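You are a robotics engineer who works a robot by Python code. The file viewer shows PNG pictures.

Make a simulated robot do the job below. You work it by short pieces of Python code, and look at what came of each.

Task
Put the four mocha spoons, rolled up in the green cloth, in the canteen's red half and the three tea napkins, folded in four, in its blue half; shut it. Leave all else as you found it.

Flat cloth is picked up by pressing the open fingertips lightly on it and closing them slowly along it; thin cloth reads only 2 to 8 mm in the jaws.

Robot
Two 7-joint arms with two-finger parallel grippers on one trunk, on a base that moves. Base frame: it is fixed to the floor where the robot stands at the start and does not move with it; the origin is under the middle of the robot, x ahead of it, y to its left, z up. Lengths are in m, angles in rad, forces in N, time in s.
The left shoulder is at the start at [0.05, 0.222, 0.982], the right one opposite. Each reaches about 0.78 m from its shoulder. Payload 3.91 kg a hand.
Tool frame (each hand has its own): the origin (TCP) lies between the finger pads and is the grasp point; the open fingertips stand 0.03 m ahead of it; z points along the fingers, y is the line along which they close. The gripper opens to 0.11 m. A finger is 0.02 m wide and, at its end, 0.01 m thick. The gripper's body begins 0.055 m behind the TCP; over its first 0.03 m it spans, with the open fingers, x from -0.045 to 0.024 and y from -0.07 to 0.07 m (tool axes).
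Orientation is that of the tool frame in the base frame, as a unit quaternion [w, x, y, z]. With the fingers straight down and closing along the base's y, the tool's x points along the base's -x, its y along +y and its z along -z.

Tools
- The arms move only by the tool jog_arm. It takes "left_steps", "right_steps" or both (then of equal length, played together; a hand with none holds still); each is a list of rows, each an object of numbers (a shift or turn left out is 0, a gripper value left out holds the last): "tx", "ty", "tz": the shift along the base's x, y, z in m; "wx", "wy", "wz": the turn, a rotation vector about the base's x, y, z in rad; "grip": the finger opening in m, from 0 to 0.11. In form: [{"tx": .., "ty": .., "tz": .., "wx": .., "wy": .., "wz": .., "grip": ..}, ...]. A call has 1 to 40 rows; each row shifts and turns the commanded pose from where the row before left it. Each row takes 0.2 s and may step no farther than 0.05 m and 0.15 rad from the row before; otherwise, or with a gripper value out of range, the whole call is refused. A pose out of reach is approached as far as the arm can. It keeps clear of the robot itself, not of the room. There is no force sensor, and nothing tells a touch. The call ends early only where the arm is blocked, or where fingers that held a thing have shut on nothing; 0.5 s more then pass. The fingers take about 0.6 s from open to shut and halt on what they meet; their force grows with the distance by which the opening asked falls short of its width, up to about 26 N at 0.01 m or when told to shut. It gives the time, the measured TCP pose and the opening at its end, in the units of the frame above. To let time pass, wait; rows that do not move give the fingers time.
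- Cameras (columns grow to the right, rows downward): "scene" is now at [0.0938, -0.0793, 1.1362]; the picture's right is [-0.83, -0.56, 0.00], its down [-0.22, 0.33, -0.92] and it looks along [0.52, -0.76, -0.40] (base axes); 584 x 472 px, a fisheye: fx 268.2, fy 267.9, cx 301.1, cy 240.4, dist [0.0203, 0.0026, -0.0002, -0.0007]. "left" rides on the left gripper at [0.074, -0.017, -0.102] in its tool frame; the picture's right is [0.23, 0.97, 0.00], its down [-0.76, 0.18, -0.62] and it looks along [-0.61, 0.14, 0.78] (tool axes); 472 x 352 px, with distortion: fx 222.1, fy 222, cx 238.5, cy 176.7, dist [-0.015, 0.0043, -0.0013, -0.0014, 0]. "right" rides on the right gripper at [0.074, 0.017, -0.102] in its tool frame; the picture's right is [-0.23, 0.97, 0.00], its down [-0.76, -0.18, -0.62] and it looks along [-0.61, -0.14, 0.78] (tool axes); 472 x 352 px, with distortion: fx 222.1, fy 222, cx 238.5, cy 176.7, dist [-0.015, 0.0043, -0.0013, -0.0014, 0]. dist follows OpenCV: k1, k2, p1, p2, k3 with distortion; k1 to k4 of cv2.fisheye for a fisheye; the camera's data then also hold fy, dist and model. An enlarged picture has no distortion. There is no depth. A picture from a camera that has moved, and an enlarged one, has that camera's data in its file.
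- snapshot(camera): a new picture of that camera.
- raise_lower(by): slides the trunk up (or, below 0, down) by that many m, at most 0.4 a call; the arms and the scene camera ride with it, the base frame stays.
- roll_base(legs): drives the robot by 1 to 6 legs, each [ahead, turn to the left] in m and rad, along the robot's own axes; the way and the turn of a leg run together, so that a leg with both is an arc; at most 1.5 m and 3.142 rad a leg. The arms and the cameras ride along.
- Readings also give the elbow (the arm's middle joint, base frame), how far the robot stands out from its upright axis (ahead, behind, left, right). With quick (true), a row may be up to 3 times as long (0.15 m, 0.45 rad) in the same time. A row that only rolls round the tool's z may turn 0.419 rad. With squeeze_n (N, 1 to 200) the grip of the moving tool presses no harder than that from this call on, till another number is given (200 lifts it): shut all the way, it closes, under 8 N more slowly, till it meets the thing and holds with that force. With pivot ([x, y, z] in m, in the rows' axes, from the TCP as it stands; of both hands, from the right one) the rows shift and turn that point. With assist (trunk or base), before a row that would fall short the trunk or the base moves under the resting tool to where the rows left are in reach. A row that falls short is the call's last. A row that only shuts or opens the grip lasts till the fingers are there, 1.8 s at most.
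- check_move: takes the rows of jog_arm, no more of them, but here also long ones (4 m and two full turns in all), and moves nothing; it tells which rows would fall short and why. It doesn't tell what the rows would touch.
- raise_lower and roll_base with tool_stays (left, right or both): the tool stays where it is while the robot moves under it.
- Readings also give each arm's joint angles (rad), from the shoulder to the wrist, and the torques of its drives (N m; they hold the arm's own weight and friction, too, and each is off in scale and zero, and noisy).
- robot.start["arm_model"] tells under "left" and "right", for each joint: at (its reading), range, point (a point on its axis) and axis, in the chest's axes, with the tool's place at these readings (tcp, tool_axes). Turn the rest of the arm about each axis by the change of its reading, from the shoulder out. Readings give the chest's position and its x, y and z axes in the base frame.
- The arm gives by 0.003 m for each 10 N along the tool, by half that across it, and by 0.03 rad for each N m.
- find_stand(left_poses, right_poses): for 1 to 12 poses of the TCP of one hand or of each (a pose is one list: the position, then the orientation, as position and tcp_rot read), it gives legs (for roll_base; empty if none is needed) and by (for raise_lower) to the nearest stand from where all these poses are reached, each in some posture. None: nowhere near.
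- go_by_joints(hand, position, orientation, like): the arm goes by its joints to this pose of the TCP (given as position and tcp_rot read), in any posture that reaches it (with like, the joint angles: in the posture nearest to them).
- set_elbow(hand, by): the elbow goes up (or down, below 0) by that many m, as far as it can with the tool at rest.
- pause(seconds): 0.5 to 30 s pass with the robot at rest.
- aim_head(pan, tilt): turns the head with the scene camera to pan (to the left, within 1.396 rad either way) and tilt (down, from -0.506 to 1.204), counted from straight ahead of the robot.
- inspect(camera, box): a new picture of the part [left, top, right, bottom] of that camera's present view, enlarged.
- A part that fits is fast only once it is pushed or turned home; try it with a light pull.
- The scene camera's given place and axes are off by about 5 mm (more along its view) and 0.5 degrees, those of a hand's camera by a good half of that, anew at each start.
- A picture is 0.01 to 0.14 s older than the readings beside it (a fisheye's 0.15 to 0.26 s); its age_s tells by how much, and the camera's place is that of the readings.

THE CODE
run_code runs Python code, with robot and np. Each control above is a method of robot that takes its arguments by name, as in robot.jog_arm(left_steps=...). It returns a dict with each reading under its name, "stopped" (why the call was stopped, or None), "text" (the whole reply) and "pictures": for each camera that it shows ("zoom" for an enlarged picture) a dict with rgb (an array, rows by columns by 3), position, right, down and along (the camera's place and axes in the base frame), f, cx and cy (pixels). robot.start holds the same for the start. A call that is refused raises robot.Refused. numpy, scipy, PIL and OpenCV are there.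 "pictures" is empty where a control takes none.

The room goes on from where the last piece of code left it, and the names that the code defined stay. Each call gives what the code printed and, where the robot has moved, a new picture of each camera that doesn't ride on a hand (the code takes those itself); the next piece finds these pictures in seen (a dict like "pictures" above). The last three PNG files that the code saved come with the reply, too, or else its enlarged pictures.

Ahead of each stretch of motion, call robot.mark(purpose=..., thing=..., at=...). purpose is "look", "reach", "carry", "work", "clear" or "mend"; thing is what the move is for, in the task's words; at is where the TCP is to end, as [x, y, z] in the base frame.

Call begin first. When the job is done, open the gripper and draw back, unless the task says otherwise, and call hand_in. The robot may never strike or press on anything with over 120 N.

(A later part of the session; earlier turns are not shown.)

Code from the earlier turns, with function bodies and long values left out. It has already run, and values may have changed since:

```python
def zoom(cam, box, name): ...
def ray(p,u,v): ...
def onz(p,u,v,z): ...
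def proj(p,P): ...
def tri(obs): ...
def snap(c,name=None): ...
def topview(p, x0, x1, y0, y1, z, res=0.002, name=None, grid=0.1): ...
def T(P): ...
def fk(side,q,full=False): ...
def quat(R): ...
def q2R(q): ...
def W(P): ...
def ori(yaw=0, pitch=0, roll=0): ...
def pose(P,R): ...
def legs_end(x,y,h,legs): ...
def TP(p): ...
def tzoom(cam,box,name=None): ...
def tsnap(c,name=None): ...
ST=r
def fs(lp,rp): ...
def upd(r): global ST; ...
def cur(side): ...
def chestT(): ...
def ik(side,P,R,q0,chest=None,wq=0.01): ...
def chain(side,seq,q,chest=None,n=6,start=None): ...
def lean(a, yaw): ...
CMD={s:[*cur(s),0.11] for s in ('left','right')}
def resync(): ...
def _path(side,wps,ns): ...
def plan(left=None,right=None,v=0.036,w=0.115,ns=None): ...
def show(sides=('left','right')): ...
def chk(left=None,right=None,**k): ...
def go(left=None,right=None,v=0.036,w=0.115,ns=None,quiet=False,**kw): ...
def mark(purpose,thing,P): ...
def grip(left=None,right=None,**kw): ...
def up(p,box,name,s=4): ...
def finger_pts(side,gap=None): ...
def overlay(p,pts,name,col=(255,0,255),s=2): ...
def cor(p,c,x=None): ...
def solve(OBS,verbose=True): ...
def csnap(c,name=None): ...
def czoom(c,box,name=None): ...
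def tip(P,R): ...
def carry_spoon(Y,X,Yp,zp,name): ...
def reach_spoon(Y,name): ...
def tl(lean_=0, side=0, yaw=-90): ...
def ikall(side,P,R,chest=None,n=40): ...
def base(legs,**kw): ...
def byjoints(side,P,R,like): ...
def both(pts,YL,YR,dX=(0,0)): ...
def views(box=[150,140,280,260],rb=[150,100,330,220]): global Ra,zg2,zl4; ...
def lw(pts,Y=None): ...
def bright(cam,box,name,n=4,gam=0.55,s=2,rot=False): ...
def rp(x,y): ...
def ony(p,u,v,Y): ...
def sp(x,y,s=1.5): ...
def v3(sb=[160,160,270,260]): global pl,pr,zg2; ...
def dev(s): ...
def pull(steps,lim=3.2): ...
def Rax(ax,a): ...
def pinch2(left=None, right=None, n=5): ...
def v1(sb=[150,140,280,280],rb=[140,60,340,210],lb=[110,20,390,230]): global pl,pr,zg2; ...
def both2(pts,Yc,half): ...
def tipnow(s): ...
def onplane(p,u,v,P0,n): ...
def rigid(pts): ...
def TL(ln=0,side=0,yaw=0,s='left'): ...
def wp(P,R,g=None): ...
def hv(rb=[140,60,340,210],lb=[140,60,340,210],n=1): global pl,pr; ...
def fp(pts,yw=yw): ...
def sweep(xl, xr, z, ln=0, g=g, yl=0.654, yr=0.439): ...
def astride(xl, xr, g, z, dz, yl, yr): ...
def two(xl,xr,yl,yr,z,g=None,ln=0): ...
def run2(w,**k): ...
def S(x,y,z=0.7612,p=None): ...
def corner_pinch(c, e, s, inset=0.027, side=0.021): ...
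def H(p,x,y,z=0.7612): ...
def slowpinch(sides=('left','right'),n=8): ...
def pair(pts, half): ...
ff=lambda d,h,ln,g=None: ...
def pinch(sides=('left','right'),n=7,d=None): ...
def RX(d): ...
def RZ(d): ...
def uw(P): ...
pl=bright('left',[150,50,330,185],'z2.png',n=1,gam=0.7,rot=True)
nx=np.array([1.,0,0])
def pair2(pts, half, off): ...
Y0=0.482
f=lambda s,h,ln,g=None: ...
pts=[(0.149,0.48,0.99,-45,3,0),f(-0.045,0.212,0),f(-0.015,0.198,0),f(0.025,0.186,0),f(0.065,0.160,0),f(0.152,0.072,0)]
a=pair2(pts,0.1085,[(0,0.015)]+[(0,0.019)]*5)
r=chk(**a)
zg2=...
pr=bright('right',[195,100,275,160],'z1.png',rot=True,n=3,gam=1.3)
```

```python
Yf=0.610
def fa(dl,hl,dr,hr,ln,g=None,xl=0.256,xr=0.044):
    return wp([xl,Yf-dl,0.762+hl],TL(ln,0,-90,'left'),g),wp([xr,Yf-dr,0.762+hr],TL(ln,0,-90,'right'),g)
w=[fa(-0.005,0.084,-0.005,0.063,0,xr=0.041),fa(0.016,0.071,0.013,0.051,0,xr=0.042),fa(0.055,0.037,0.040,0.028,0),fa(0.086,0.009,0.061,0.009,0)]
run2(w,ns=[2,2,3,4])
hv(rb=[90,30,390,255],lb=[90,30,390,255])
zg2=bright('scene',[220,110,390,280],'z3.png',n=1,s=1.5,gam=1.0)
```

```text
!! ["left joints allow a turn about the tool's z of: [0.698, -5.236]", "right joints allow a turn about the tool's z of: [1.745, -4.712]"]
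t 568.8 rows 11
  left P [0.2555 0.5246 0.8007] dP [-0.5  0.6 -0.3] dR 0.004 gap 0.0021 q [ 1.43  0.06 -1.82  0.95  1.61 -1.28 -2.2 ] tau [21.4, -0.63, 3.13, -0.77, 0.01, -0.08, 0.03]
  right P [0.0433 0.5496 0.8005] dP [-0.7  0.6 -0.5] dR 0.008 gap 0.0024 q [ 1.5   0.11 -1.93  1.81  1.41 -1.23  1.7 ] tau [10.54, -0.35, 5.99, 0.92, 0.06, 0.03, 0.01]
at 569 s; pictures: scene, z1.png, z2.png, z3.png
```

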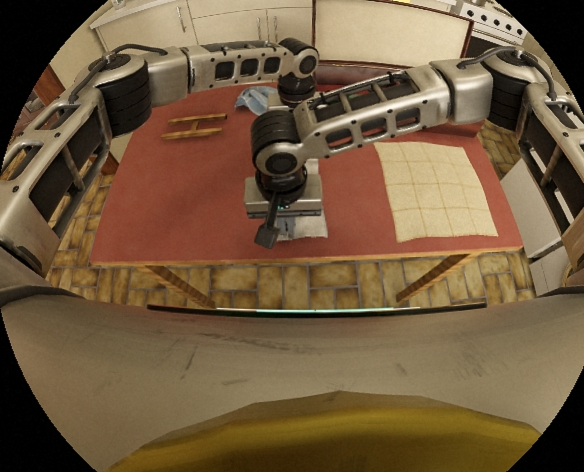

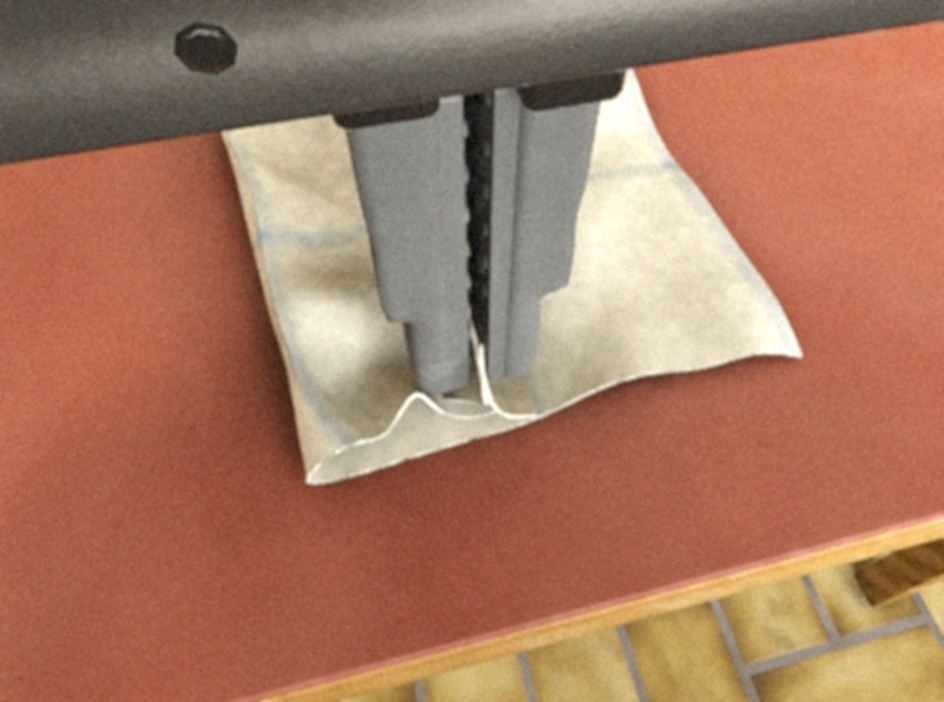

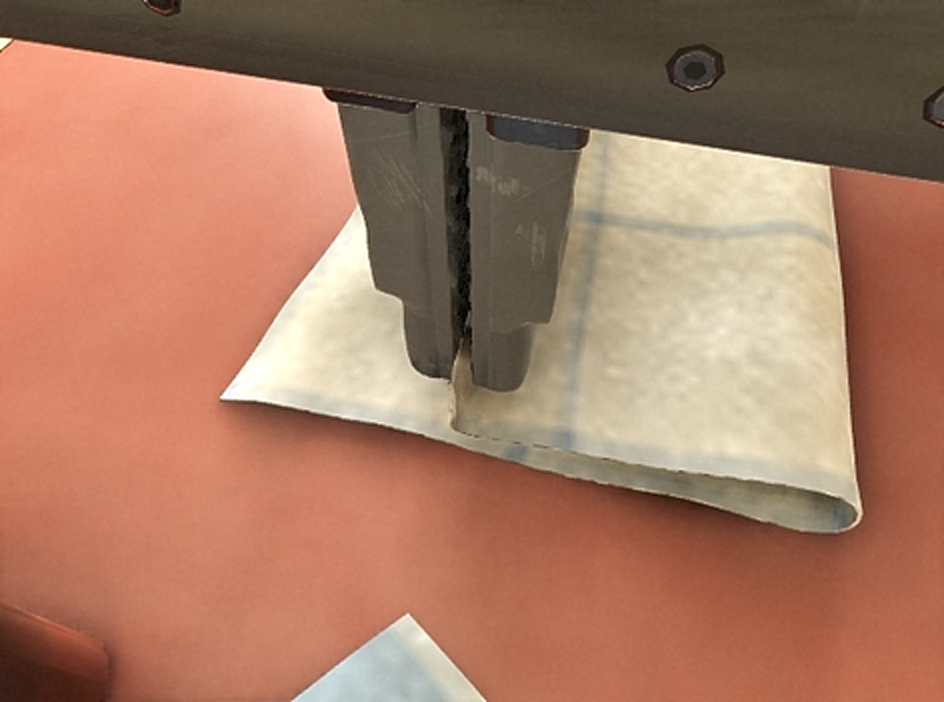

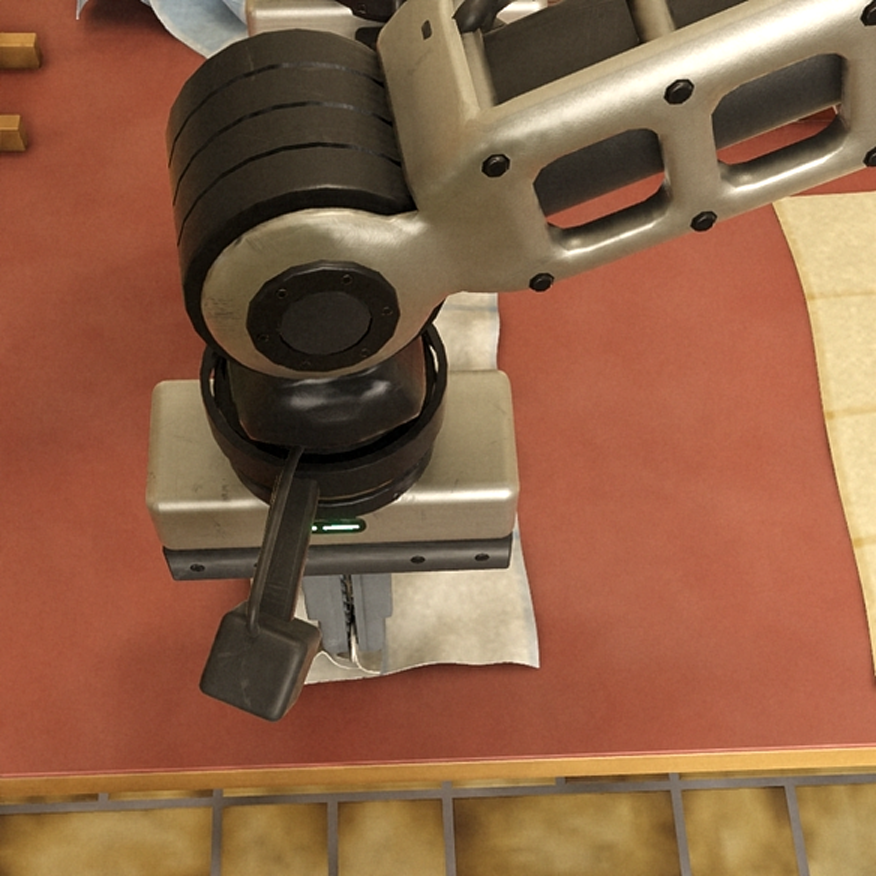

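```python
run2([fa(0.088,0.002,0.060,-0.001,0)],ns=[3],quiet=True)
l1,r1=fa(0.094,0.002,0.066,-0.0012,0,0.014); l2,r2=fa(0.104,0.002,0.083,-0.0012,0,0.034)
go(left=[l1,l2],right=[r1,(r2[0],r2[1],0.048)],ns=[3,6])
hv(rb=[90,30,390,255],lb=[90,30,390,255])
```

```text
!! ["left joints allow a turn about the tool's z of: [0.698, -5.236]", "right joints allow a turn about the tool's z of: [1.745, -4.712]"]
  !! ["left joints allow a turn about the tool's z of: [0.698, -5.236]", "right joints allow a turn about the tool's z of: [1.745, -4.712]"]
t 571.9 rows 9
  left P [0.2548 0.5069 0.7939] dP [-1.2  0.9 -0.1] dR 0.005 gap 0.0343 q [ 1.41 -0.01 -1.81  0.86  1.6  -1.28 -2.22] tau [21.8, -0.22, 2.73, -0.3, -0.01, -0.04, 0.05]
  right P [0.0429 0.5293 0.7923] dP [-1.1  2.3  1.5] dR 0.003 gap 0.0479 q [ 1.49  0.17 -1.96  1.86  1.37 -1.21  1.7 ] tau [9.33, 0.5, 3.99, 1.21, -0.03, -0.25, -0.04]
at 572 s; pictures: scene, z1.png, z2.png
```

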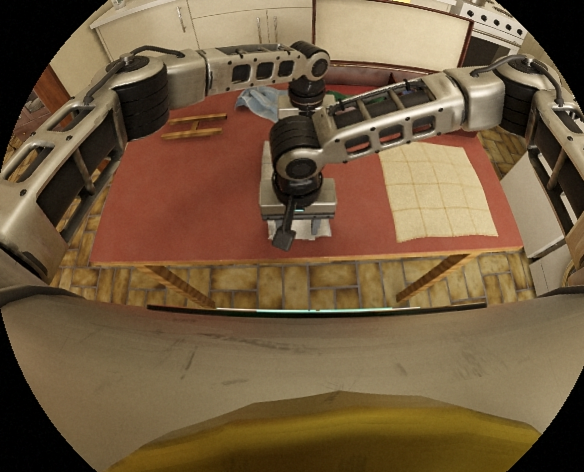

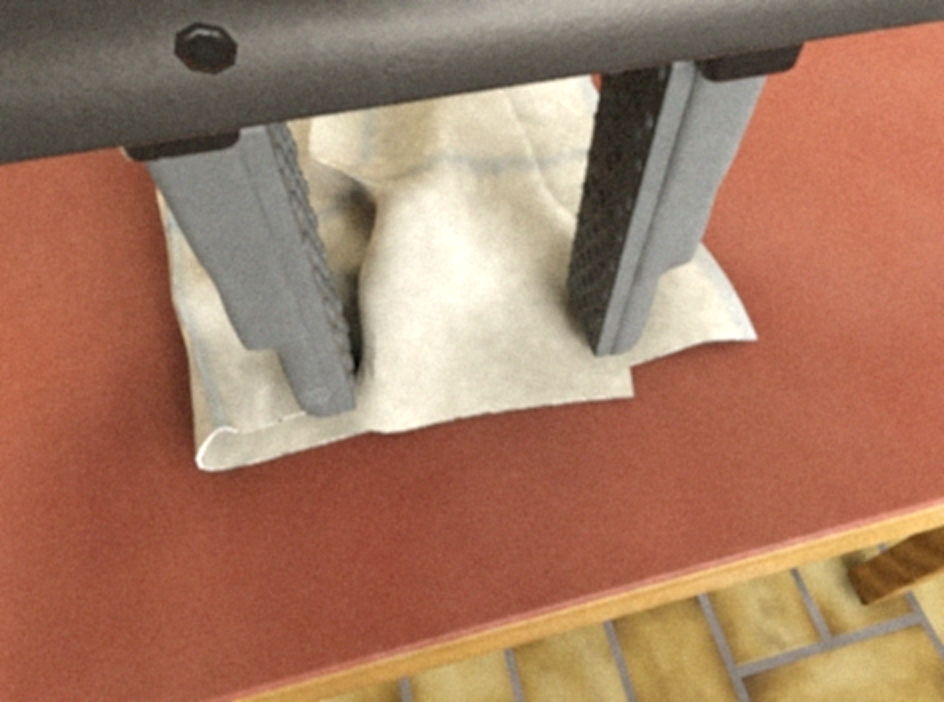

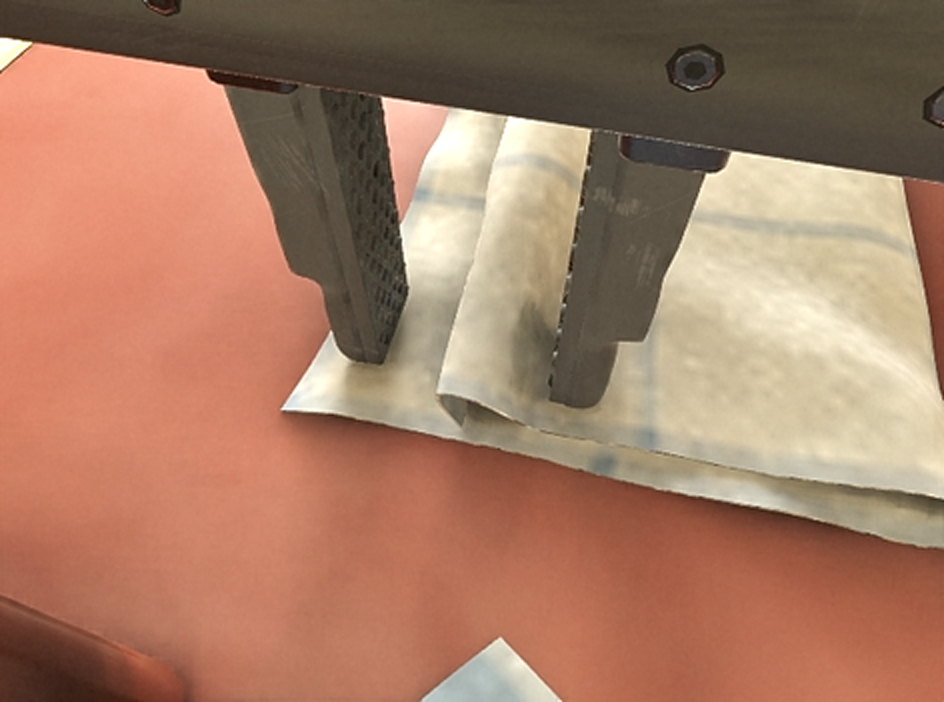

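```python
l1=fa(0.104,-0.0008,0,0,0,0.034)[0]; l2=fa(0.098,-0.0008,0,0,0,0.046)[0]
r1=fa(0,0,0.085,-0.0012,0,0.052)[1]; r2=fa(0,0,0.091,-0.0012,0,0.064)[1]
go(left=[l1,l2],right=[r1,r2],ns=[2,5])
hv(rb=[60,20,420,290],lb=[90,30,390,255])
```

```text
!! ["left joints allow a turn about the tool's z of: [0.698, -5.236]", "right joints allow a turn about the tool's z of: [1.396, -4.712]"]
t 573.8 rows 7
  left P [0.2549 0.5123 0.7916] dP [-1.1  0.3  0.4] dR 0.004 gap 0.0462 q [ 1.4   0.01 -1.81  0.87  1.6  -1.28 -2.22] tau [20.11, -0.16, 2.6, -0.55, 0.05, -0.07, 0.09]
  right P [0.0429 0.5209 0.7922] dP [-1.1  1.9  1.4] dR 0.007 gap 0.0644 q [ 1.49  0.2  -1.96  1.88  1.36 -1.21  1.7 ] tau [9.13, 0.18, 4.02, 1.2, 0.08, -0.24, -0.02]
at 574 s; pictures: scene, z1.png, z2.png
```

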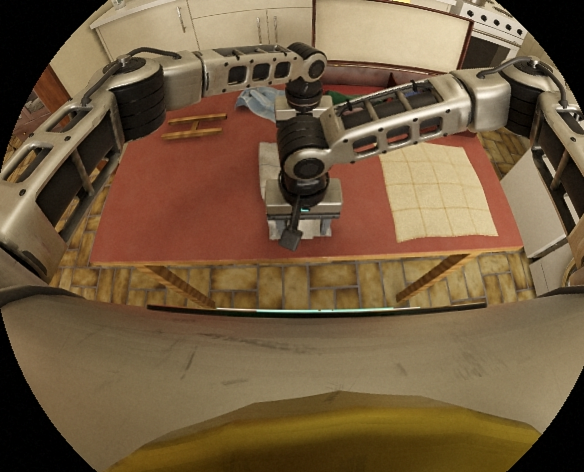

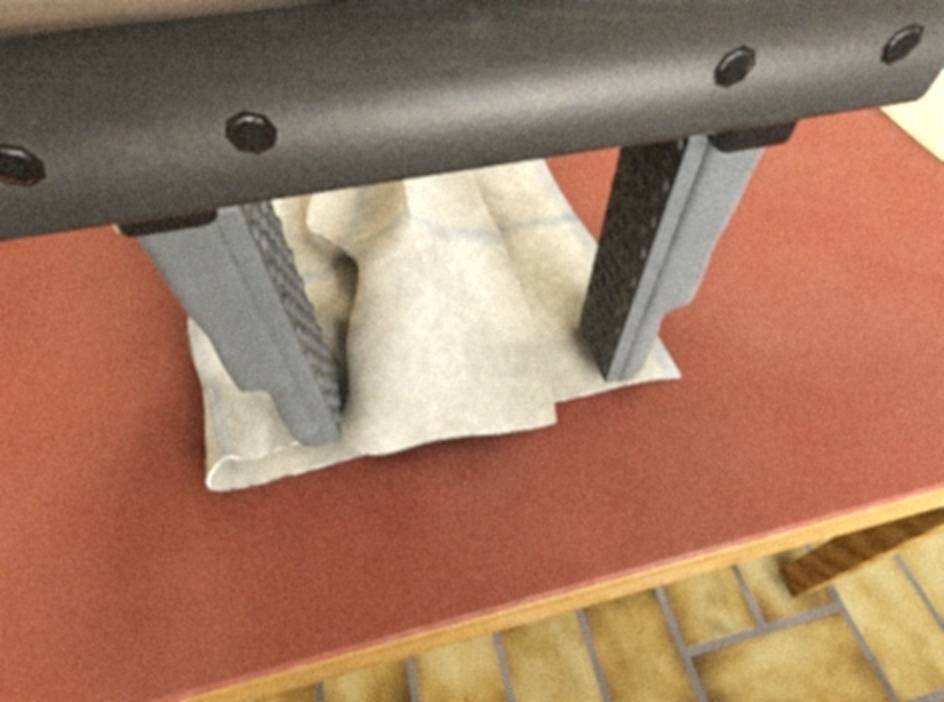

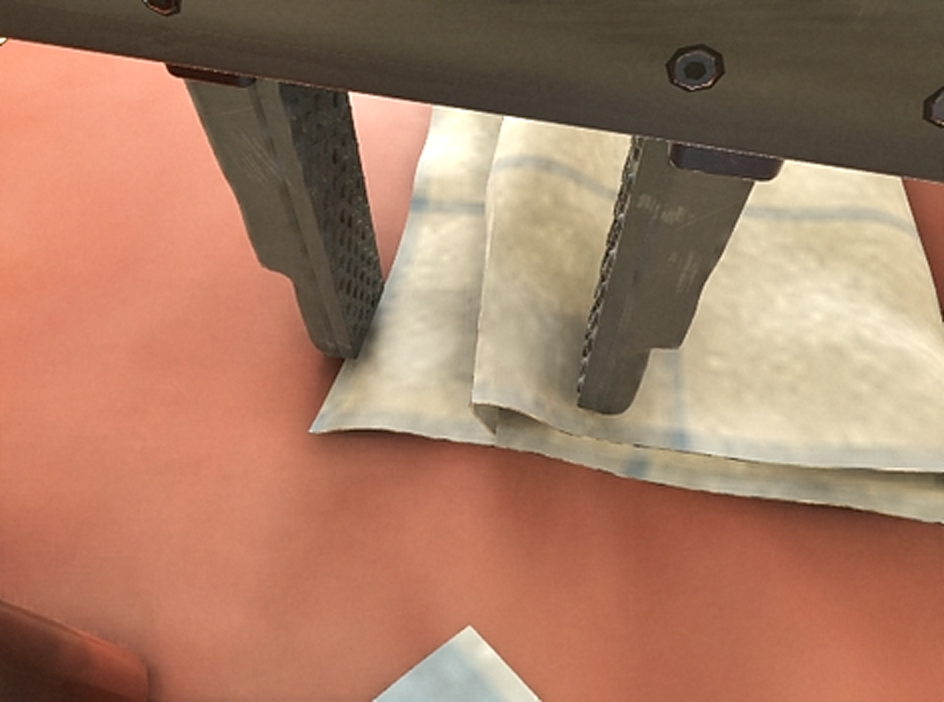

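```python
go(left=[wp([0.255,0.514,0.79],TL(0,0,-90,'left')),wp([0.22,0.60,0.825],TL(0,-5,-45,'left'),0.045),wp([0.15,0.67,0.83],TL(0,-8,0,'left'),0.045)],
   right=[wp([0.044,0.519,0.79],TL(0,0,-90,'right')),wp([0.08,0.46,0.825],TL(0,5,-45,'right'),0.045),wp([0.14,0.425,0.83],TL(0,8,0,'right'),0.045)],ns=[2,7,7])
hv(rb=[60,20,420,290],lb=[60,20,420,290])
zg2=bright('scene',[230,130,360,260],'z3.png',n=3,s=1.5,gam=1.5)
```

```text
!! ["left joints allow a turn about the tool's z of: [2.443, -3.491]", "right joints allow a turn about the tool's z of: [3.665, -2.443]"]
t 577.6 rows 18
  left P [0.1483 0.6742 0.8593] dP [-1.7  0.  -0.4] dR 0.006 gap 0.0462 q [ 1.6   0.81 -1.85  1.88  1.57 -1.2  -0.48] tau [17.01, -0.38, 3.64, -0.41, 0.06, 0.07, 0.01]
  right P [0.1392 0.4211 0.8599] dP [-0.8  0.3  0.2] dR 0.004 gap 0.0451 q [ 1.64  0.58 -1.9   1.81  1.62 -1.15 -0.41] tau [11.33, -0.62, 6.31, 0.29, 0.04, 0.11, 0.01]
at 578 s; pictures: scene, z1.png, z2.png, z3.png
```

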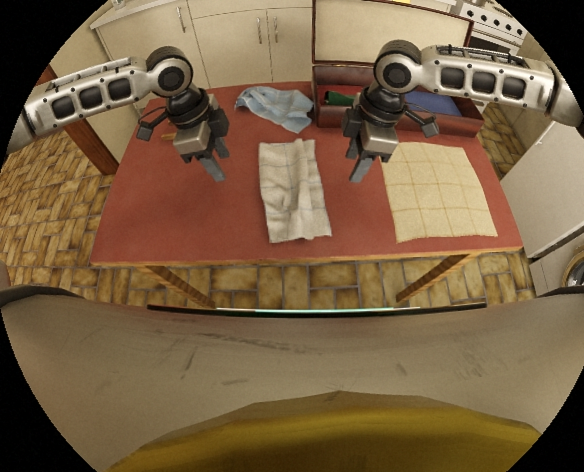

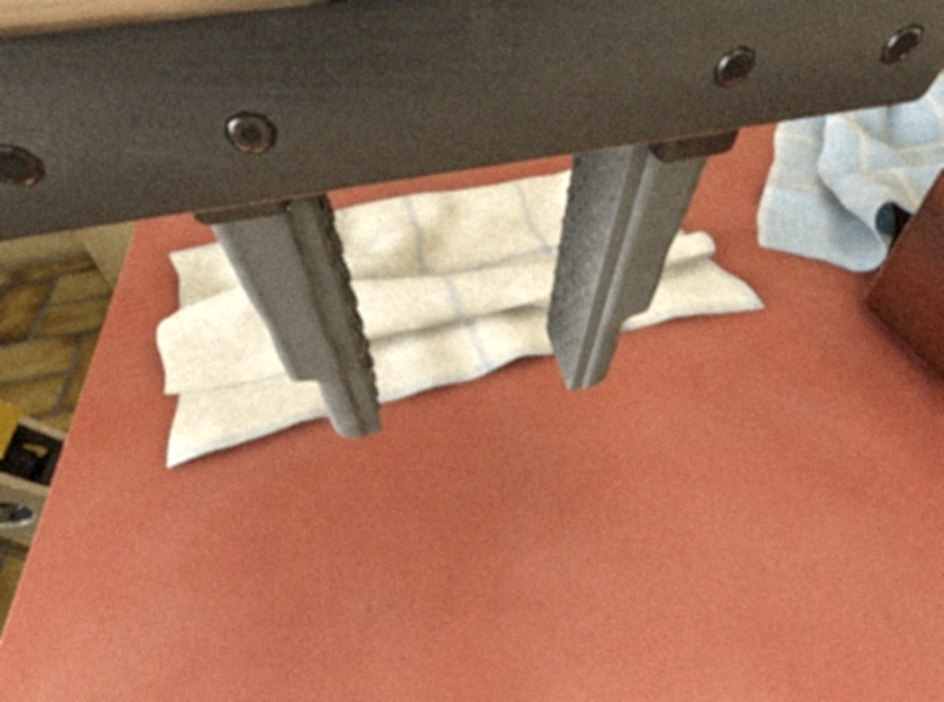

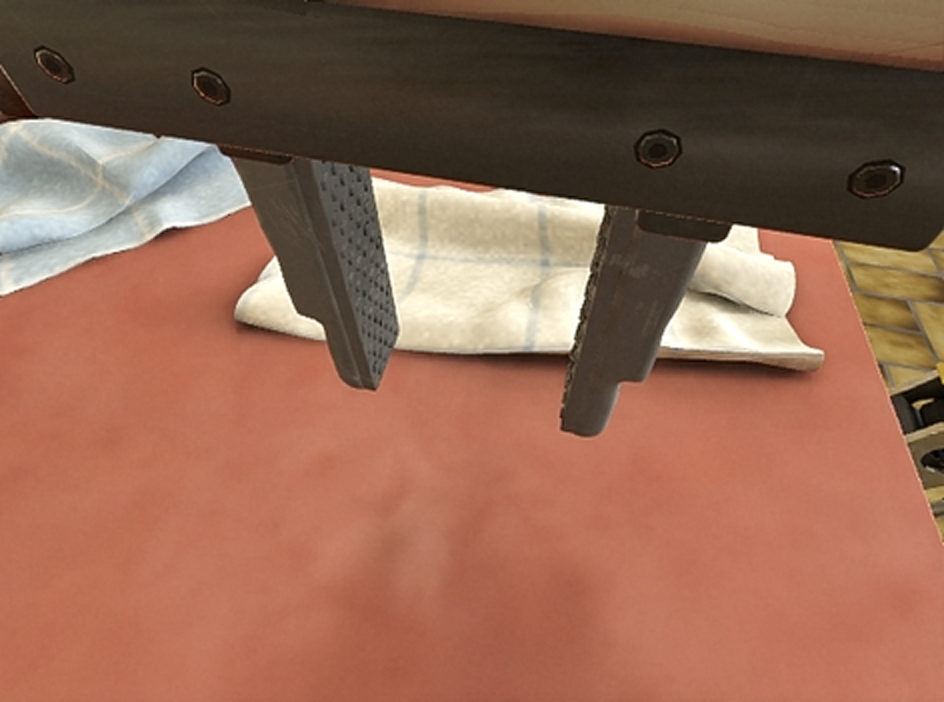

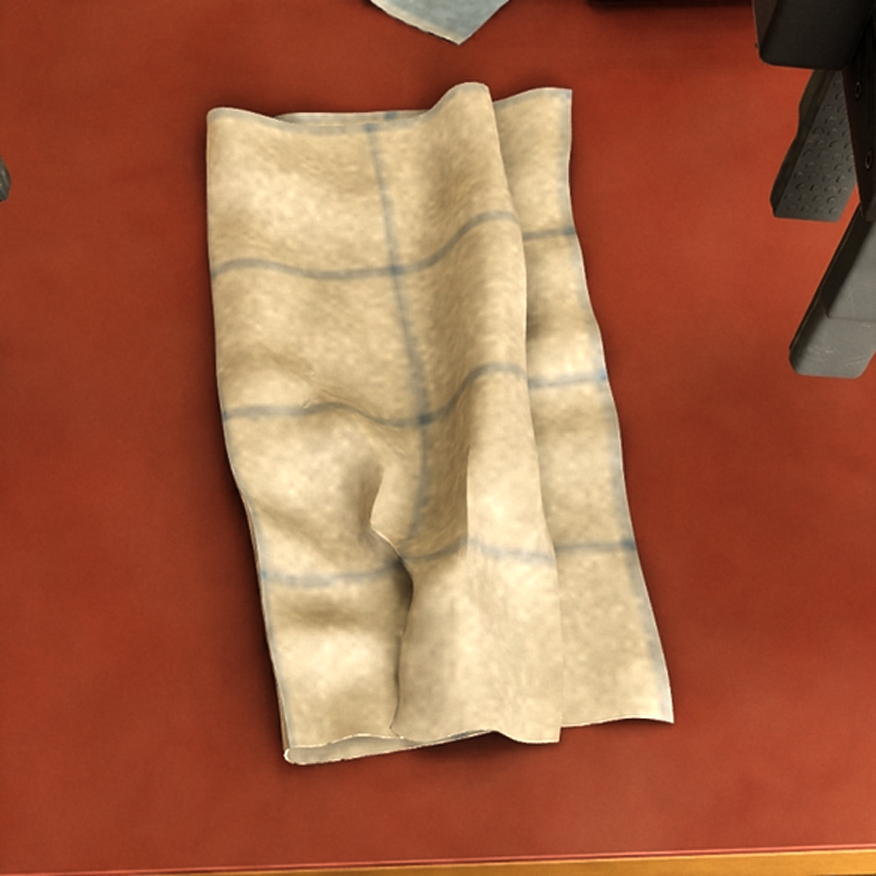

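```python
pr=bright('right',[110,120,250,225],'z1.png',rot=True,n=6,gam=2.2)
pl=bright('right',[230,90,370,195],'z2.png',rot=True,n=6,gam=2.2)
for nm,q,z in (('low near',(674,722),0.761),('low far',(571,89),0.761),('low mid',(607,378),0.763),('up near',(559,742),0.762),('up 1/4',(555,555),0.763),('up mid',(528,382),0.764),('up 3/4',(520,222),0.768),('up far',(490,88),0.772),('fold near',(284,757),0.765),('fold 1/4',(260,578),0.765),('fold mid',(222,416),0.765),('fold far',(208,115),0.766),('pleat',(396,720),0.766),('pleat',(411,590),0.77)):
    print(nm,np.round(S(*q,z),3))
```

```text
low near [0.03  0.467 0.761]
low far [0.282 0.485 0.761]
low mid [0.154 0.48  0.763]
up near [0.024 0.502 0.762]
up 1/4 [0.087 0.5   0.763]
up mid [0.152 0.506 0.764]
up 3/4 [0.215 0.506 0.768]
up far [0.272 0.514 0.772]
fold near [0.021 0.583 0.765]
fold 1/4 [0.081 0.591 0.765]
fold mid [0.141 0.605 0.765]
fold far [0.269 0.614 0.766]
pleat [0.031 0.55  0.766]
pleat [0.072 0.545 0.77 ]
at 578 s; pictures: z1.png, z2.png
```

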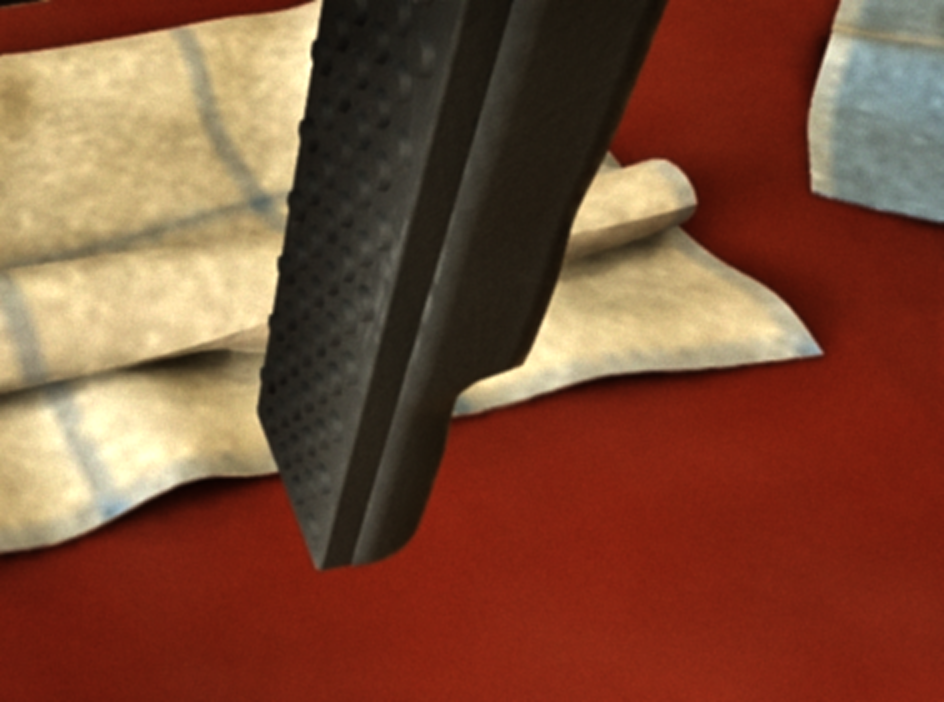

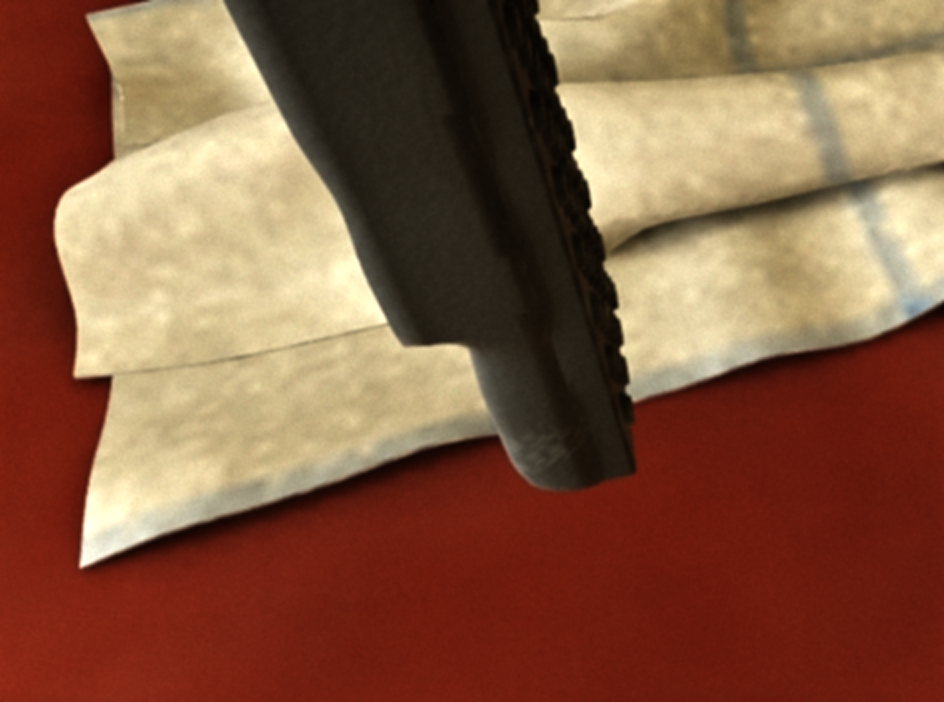

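```python
def AY(s,X,a,b,z,dz,ph=-90):
    # jaws along Y: a,b = Y of the right and left pad faces; dz = left fingertip higher by
    g=b-a; ln=-np.degrees(np.arctan2(dz,g+0.01))*(1 if ph<0 else -1)
    R=TL(ln,0,ph,s); return wp([X,(a+b)/2,z],R,g)
R_=AY('right',0.05,0.52,0.56,0.76,0.01)[1]; v=R_[:,1]*np.sign(R_[1,1]); print('left finger higher?',v)
L=[wp([0.21,0.60,0.825],TL(0,-5,-45,'left'),0.055),AY('left',0.25,0.498,0.556,0.785,0.001),AY('left',0.25,0.498,0.556,0.7608,0.001)]
Rr_=[wp([0.09,0.48,0.825],TL(0,5,-45,'right'),0.04),AY('right',0.048,0.523,0.561,0.785,0.0005),AY('right',0.048,0.523,0.561,0.7608,0.0005)]
r=chk(left=L,right=Rr_)
if 'every row' in r['text'] and v[2]>0:
    mark('mend','the white tea napkin',[0.15,0.54,0.792])
    go(left=L,right=Rr_,ns=[7,7,3],quiet=True)
    go(left=[AY('left',0.25,0.498,0.542,0.7608,0.001)],right=[AY('right',0.048,0.523,0.589,0.7608,0.0005)],ns=[7])
    hv(rb=[60,20,420,290],lb=[90,30,390,255])
```

```text
left finger higher? [0.     0.9806 0.1961]
16 rows: every row is in reach
  !! ["left joints allow a turn about the tool's z of: [0.698, -5.236]", "right joints allow a turn about the tool's z of: [1.396, -4.712]"]
  !! ["left joints allow a turn about the tool's z of: [0.698, -5.236]", "right joints allow a turn about the tool's z of: [1.745, -4.712]"]
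t 584.0 rows 7
  left P [0.2489 0.5201 0.7915] dP [-1.1  0.7  0.7] dR 0.006 gap 0.043 q [ 1.42  0.04 -1.84  0.94  1.6  -1.27 -2.19] tau [19.87, -0.94, 2.55, -0.72, 0.01, -0.06, 0.04]
  right P [0.047  0.5559 0.7922] dP [-1.   0.1  1.4] dR 0.003 gap 0.0661 q [ 1.5   0.08 -1.96  1.77  1.41 -1.2   1.7 ] tau [9.66, -1.0, 5.17, 0.75, 0.01, 0.15, 0.0]
at 584 s; pictures: scene, z1.png, z2.png
```

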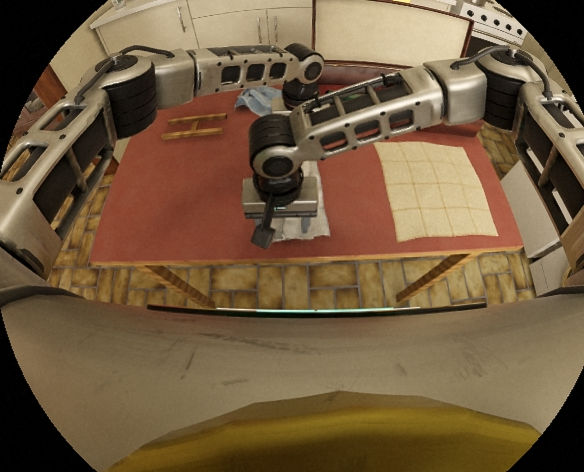

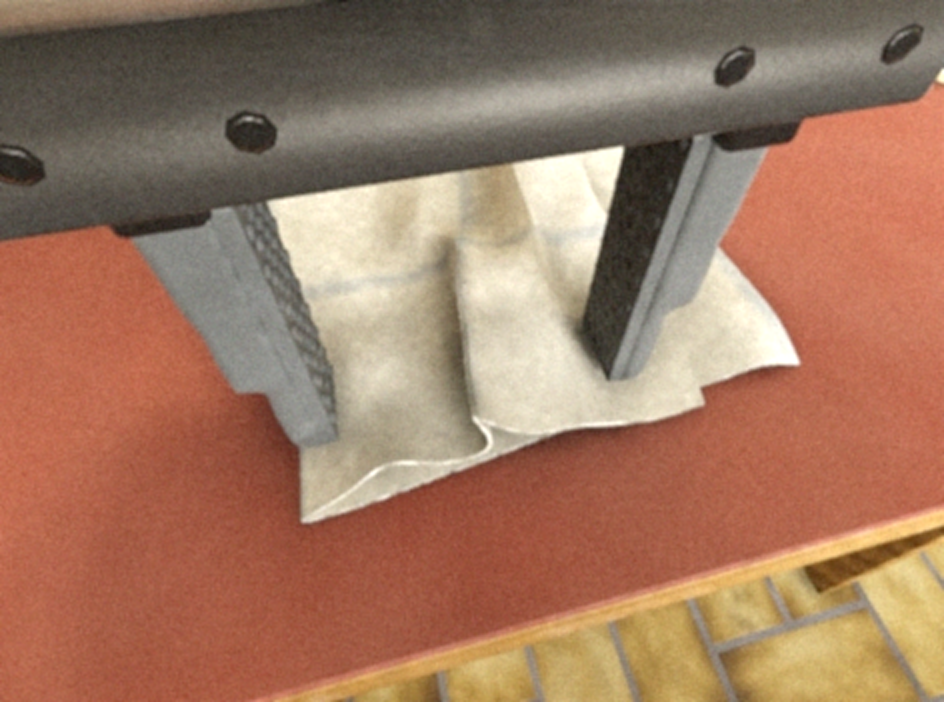

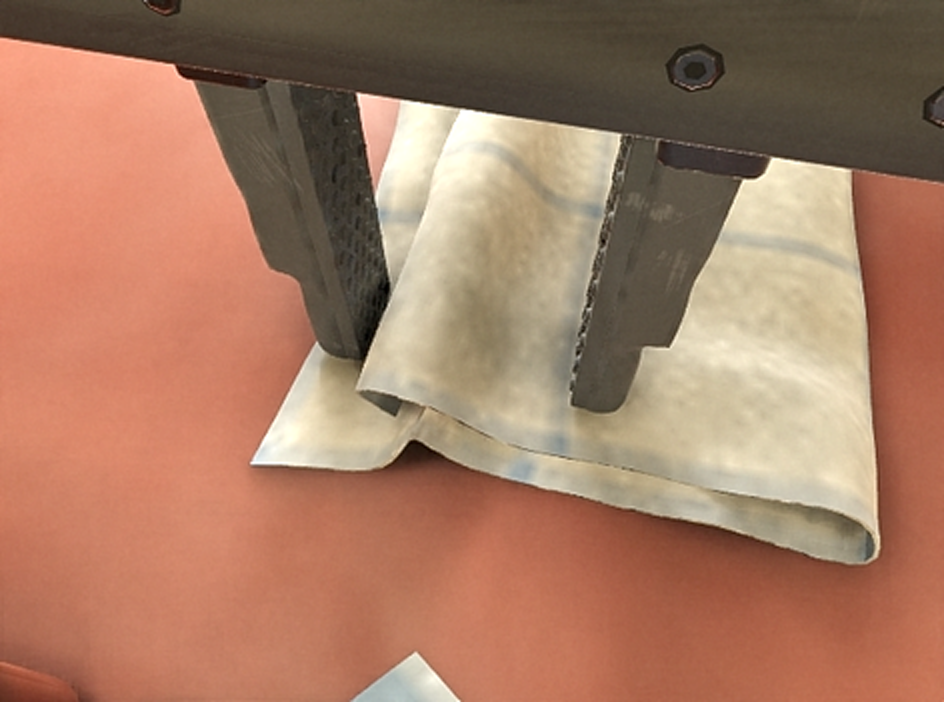

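```python
print(tipnow('left'),tipnow('right'))
hv([60,60,420,352],[60,60,420,352]) if False else None
```

```text
[0.25   0.52   0.7608] [0.048  0.556  0.7608]
at 584 s; pictures: none, as the robot has not moved
```

```python
hv([80,20,400,260],[80,20,400,260])
zg2=bright('scene',[180,120,460,340],'z3.png',n=1,s=1.5,gam=1.2)
print(CMD, ST.keys() if hasattr(ST,'keys') else ST)
```

```text
{'left': [array([0.25  , 0.5194, 0.7908]), array([[ 1.    ,  0.    , -0.    ],
       [ 0.    , -0.9998,  0.0185],
       [ 0.    , -0.0185, -0.9998]]), 0.04400000000000004], 'right': [array([0.048 , 0.5558, 0.7908]), array([[-1.    ,  0.    , -0.    ],
       [-0.    ,  1.    ,  0.0066],
       [ 0.    ,  0.0066, -1.    ]]), 0.06599999999999995]} dict_keys(['stopped', 'text', 't', 'left_position', 'left_tcp_rot', 'left_finger_gap', 'left_joint angles', 'left_joint torques', 'left_elbow', 'right_position', 'right_tcp_rot', 'right_finger_gap', 'right_joint angles', 'right_joint torques', 'right_elbow', "left joints allow a turn about the tool's z of", "right joints allow a turn about the tool's z of", 'trunk travel left (down, up)', 'robot x, y, heading', 'stands out', 'chest position', 'chest axes', 'head pan, tilt', 'pictures'])
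at 584 s; pictures: z1.png, z2.png, z3.png
```

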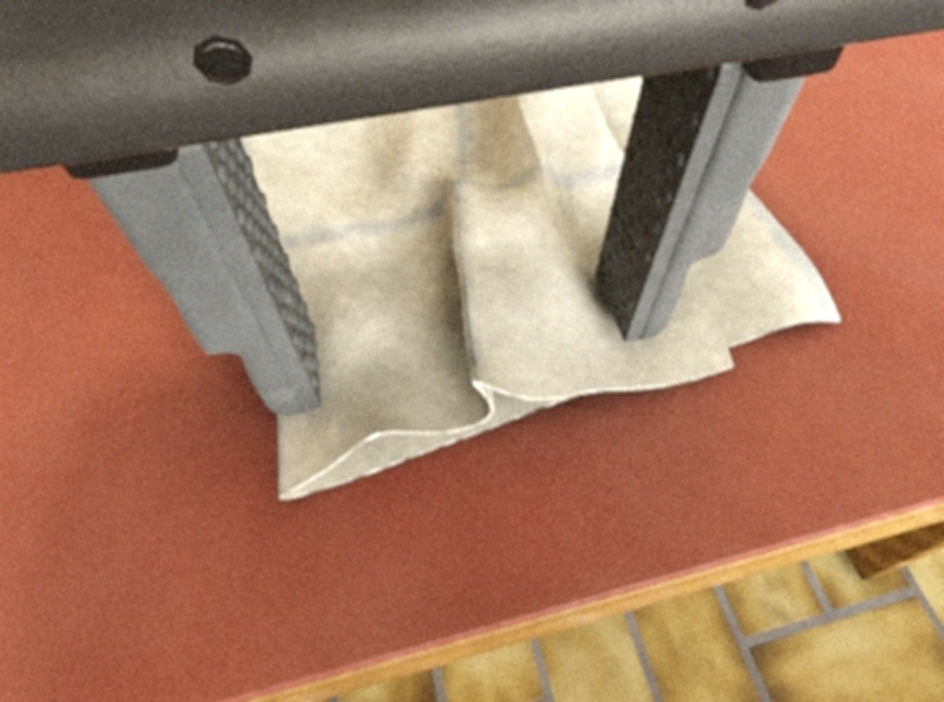

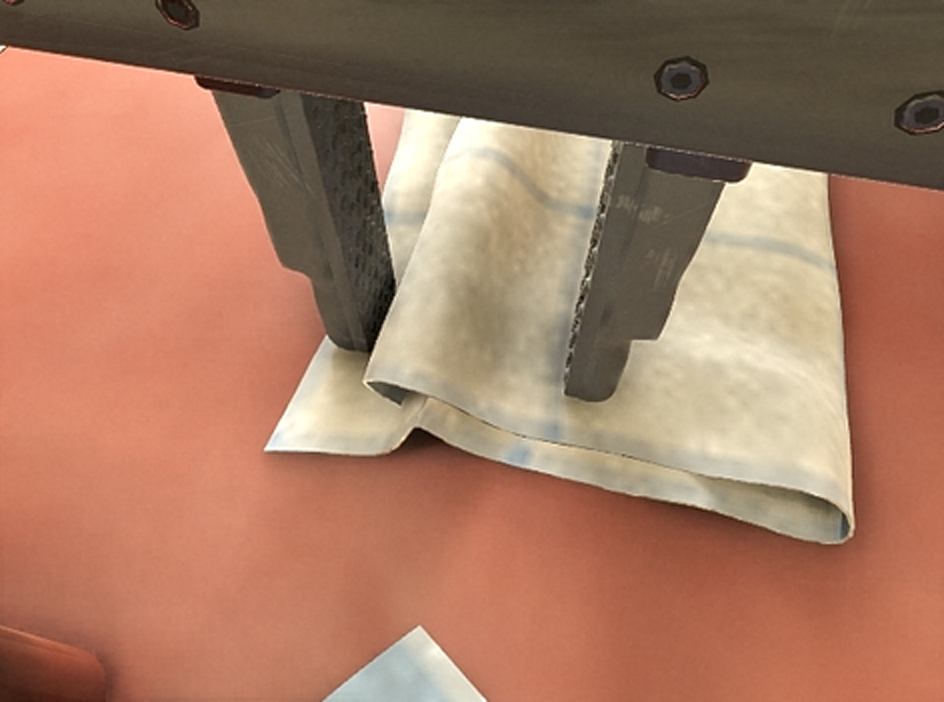

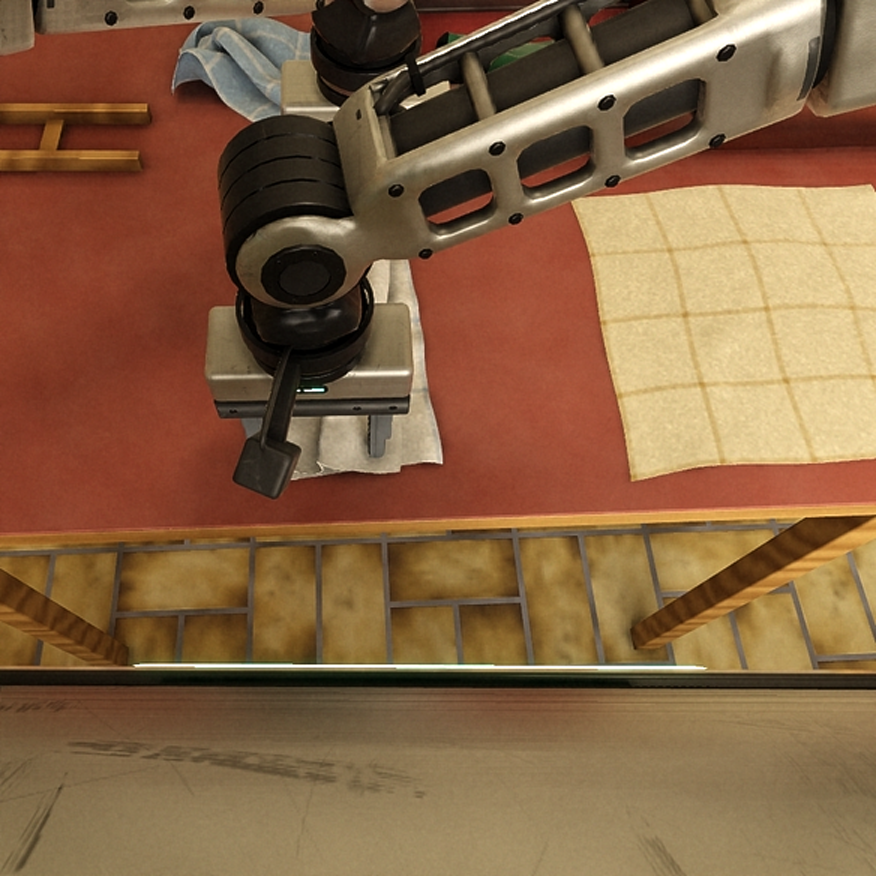

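```python
print(AY('right',0.048,0.523,0.589,0.7608,0.0005), AY('left',0.25,0.498,0.542,0.7608,0.001))
mark('work','white tea napkin',[0.048,0.545,0.79])
L=[AY('left',0.25,0.498-0.011*k,0.542,0.7608,0.0008) for k in (0.25,0.5,0.75,1)]
R=[AY('right',0.048,0.523-0.022*k,0.589,0.7610,-0.0003) for k in (0.25,0.5,0.75,1)]
go(left=L,right=R,ns=[1,1,1,1])
hv([80,20,400,260],[80,20,400,260])
```

```text
(array([0.048 , 0.5558, 0.7908]), array([[-1.    ,  0.    , -0.    ],
       [-0.    ,  1.    ,  0.0066],
       [ 0.    ,  0.0066, -1.    ]]), 0.06599999999999995) (array([0.25  , 0.5194, 0.7908]), array([[ 1.    ,  0.    , -0.    ],
       [ 0.    , -0.9998,  0.0185],
       [ 0.    , -0.0185, -0.9998]]), 0.04400000000000004)
  !! ["left joints allow a turn about the tool's z of: [0.698, -5.236]", "right joints allow a turn about the tool's z of: [1.745, -4.712]"]
t 585.2 rows 4
  left P [0.2485 0.515  0.7915] dP [-1.5  0.9  0.7] dR 0.005 gap 0.0549 q [ 1.42  0.03 -1.84  0.93  1.6  -1.27 -2.18] tau [19.18, -1.39, 2.41, -0.43, 0.08, 0.01, 0.09]
  right P [0.0467 0.5458 0.7915] dP [-1.3  0.7  0.5] dR 0.006 gap 0.0875 q [ 1.5   0.1  -1.97  1.79  1.41 -1.2   1.7 ] tau [10.23, -0.28, 4.99, 0.85, 0.01, -0.01, -0.01]
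at 585 s; pictures: scene, z1.png, z2.png
```

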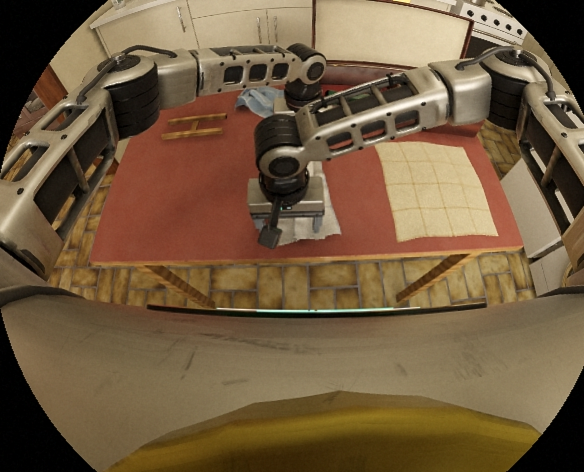

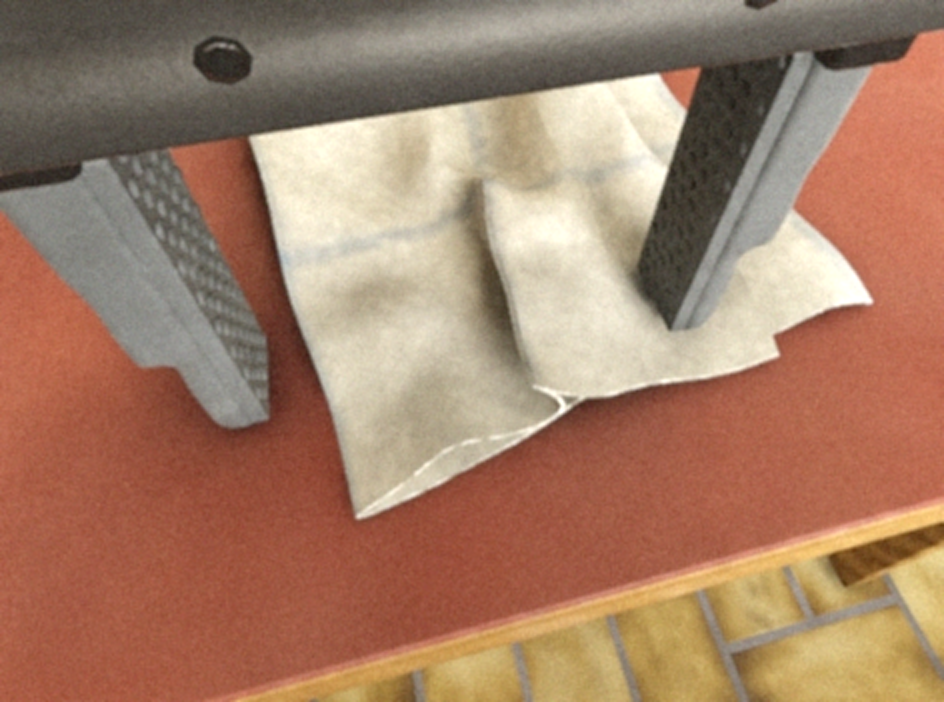

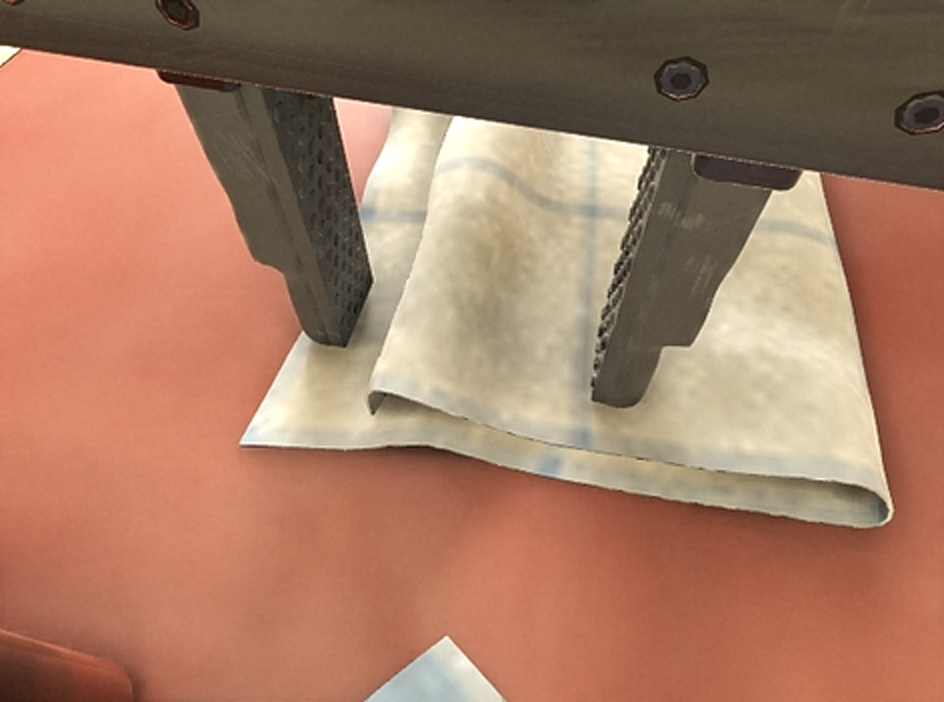

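```python
for nm,(x,y) in dict(foldnear=(357,516),fold2=(320,370),fold3=(285,260),pleat_near=(535,386),pleat_base=(565,405),pleatfar=(485,182),uphem=(779,356),lowhem=(871,302),rf=(680,328),lf=(268,418)).items():
    print(nm,H(pr,x,y,0.763))
for nm,(x,y) in dict(lowhem=(241,444),hook=(372,412),spine=(890,520),lowhem2=(362,215),hook2=(430,215),sp2=(835,240)).items():
    print(nm,H(pl,x,y,0.762))
```

```text
foldnear [0.0135 0.5752 0.763 ]
fold2 [0.0459 0.5796 0.763 ]
fold3 [0.0783 0.5857 0.763 ]
pleat_near [0.0317 0.5348 0.763 ]
pleat_base [0.026  0.5299 0.763 ]
pleatfar [0.0934 0.5309 0.763 ]
uphem [0.0264 0.4796 0.763 ]
lowhem [0.0345 0.4507 0.763 ]
rf [0.0381 0.4981 0.763 ]
lf [0.0372 0.591  0.763 ]
lowhem [0.2846 0.4729 0.762 ]
hook [0.2718 0.4969 0.762 ]
spine [0.2698 0.6014 0.762 ]
lowhem2 [0.2198 0.4764 0.762 ]
hook2 [0.2156 0.494  0.762 ]
sp2 [0.1992 0.5988 0.762 ]
at 585 s; pictures: none, as the robot has not moved
```

```python
mark('mend','white tea napkin',[0.055,0.52,0.79])
R=[AY('right',0.050,0.503,0.587,0.770,0),AY('right',0.056,0.510,0.556,0.771,0),AY('right',0.056,0.510,0.556,0.7640,0),AY('right',0.056,0.510,0.556,0.7607,-0.0004),AY('right',0.056,0.510,0.556,0.7606,-0.0004)]
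R+=[AY('right',0.056,0.510-0.025*k,0.556,0.7606,-0.0006) for k in (0.2,0.4,0.6,0.8,1)]
L=[AY('left',0.25,0.487,0.542+0.008*min(1,k/4),0.7608,0.0012) for k in range(1,11)]
go(left=L,right=R,ns=[1,2]+[1]*8)
hv([80,20,400,260],[80,20,400,260])
```

```text
!! ["left joints allow a turn about the tool's z of: [0.698, -5.236]", "right joints allow a turn about the tool's z of: [1.396, -4.538]"]
t 588.1 rows 11
  left P [0.2483 0.5186 0.7917] dP [-1.7  0.6  0.9] dR 0.002 gap 0.0609 q [ 1.42  0.04 -1.84  0.94  1.6  -1.28 -2.19] tau [19.59, -0.6, 2.71, -0.25, -0.11, -0.11, 0.09]
  right P [0.0544 0.5217 0.7919] dP [-1.6  1.   1.3] dR 0.007 gap 0.0711 q [ 1.52  0.18 -1.99  1.84  1.4  -1.18  1.66] tau [10.16, -0.03, 4.89, 0.96, 0.04, -0.1, -0.01]
at 588 s; pictures: scene, z1.png, z2.png
```

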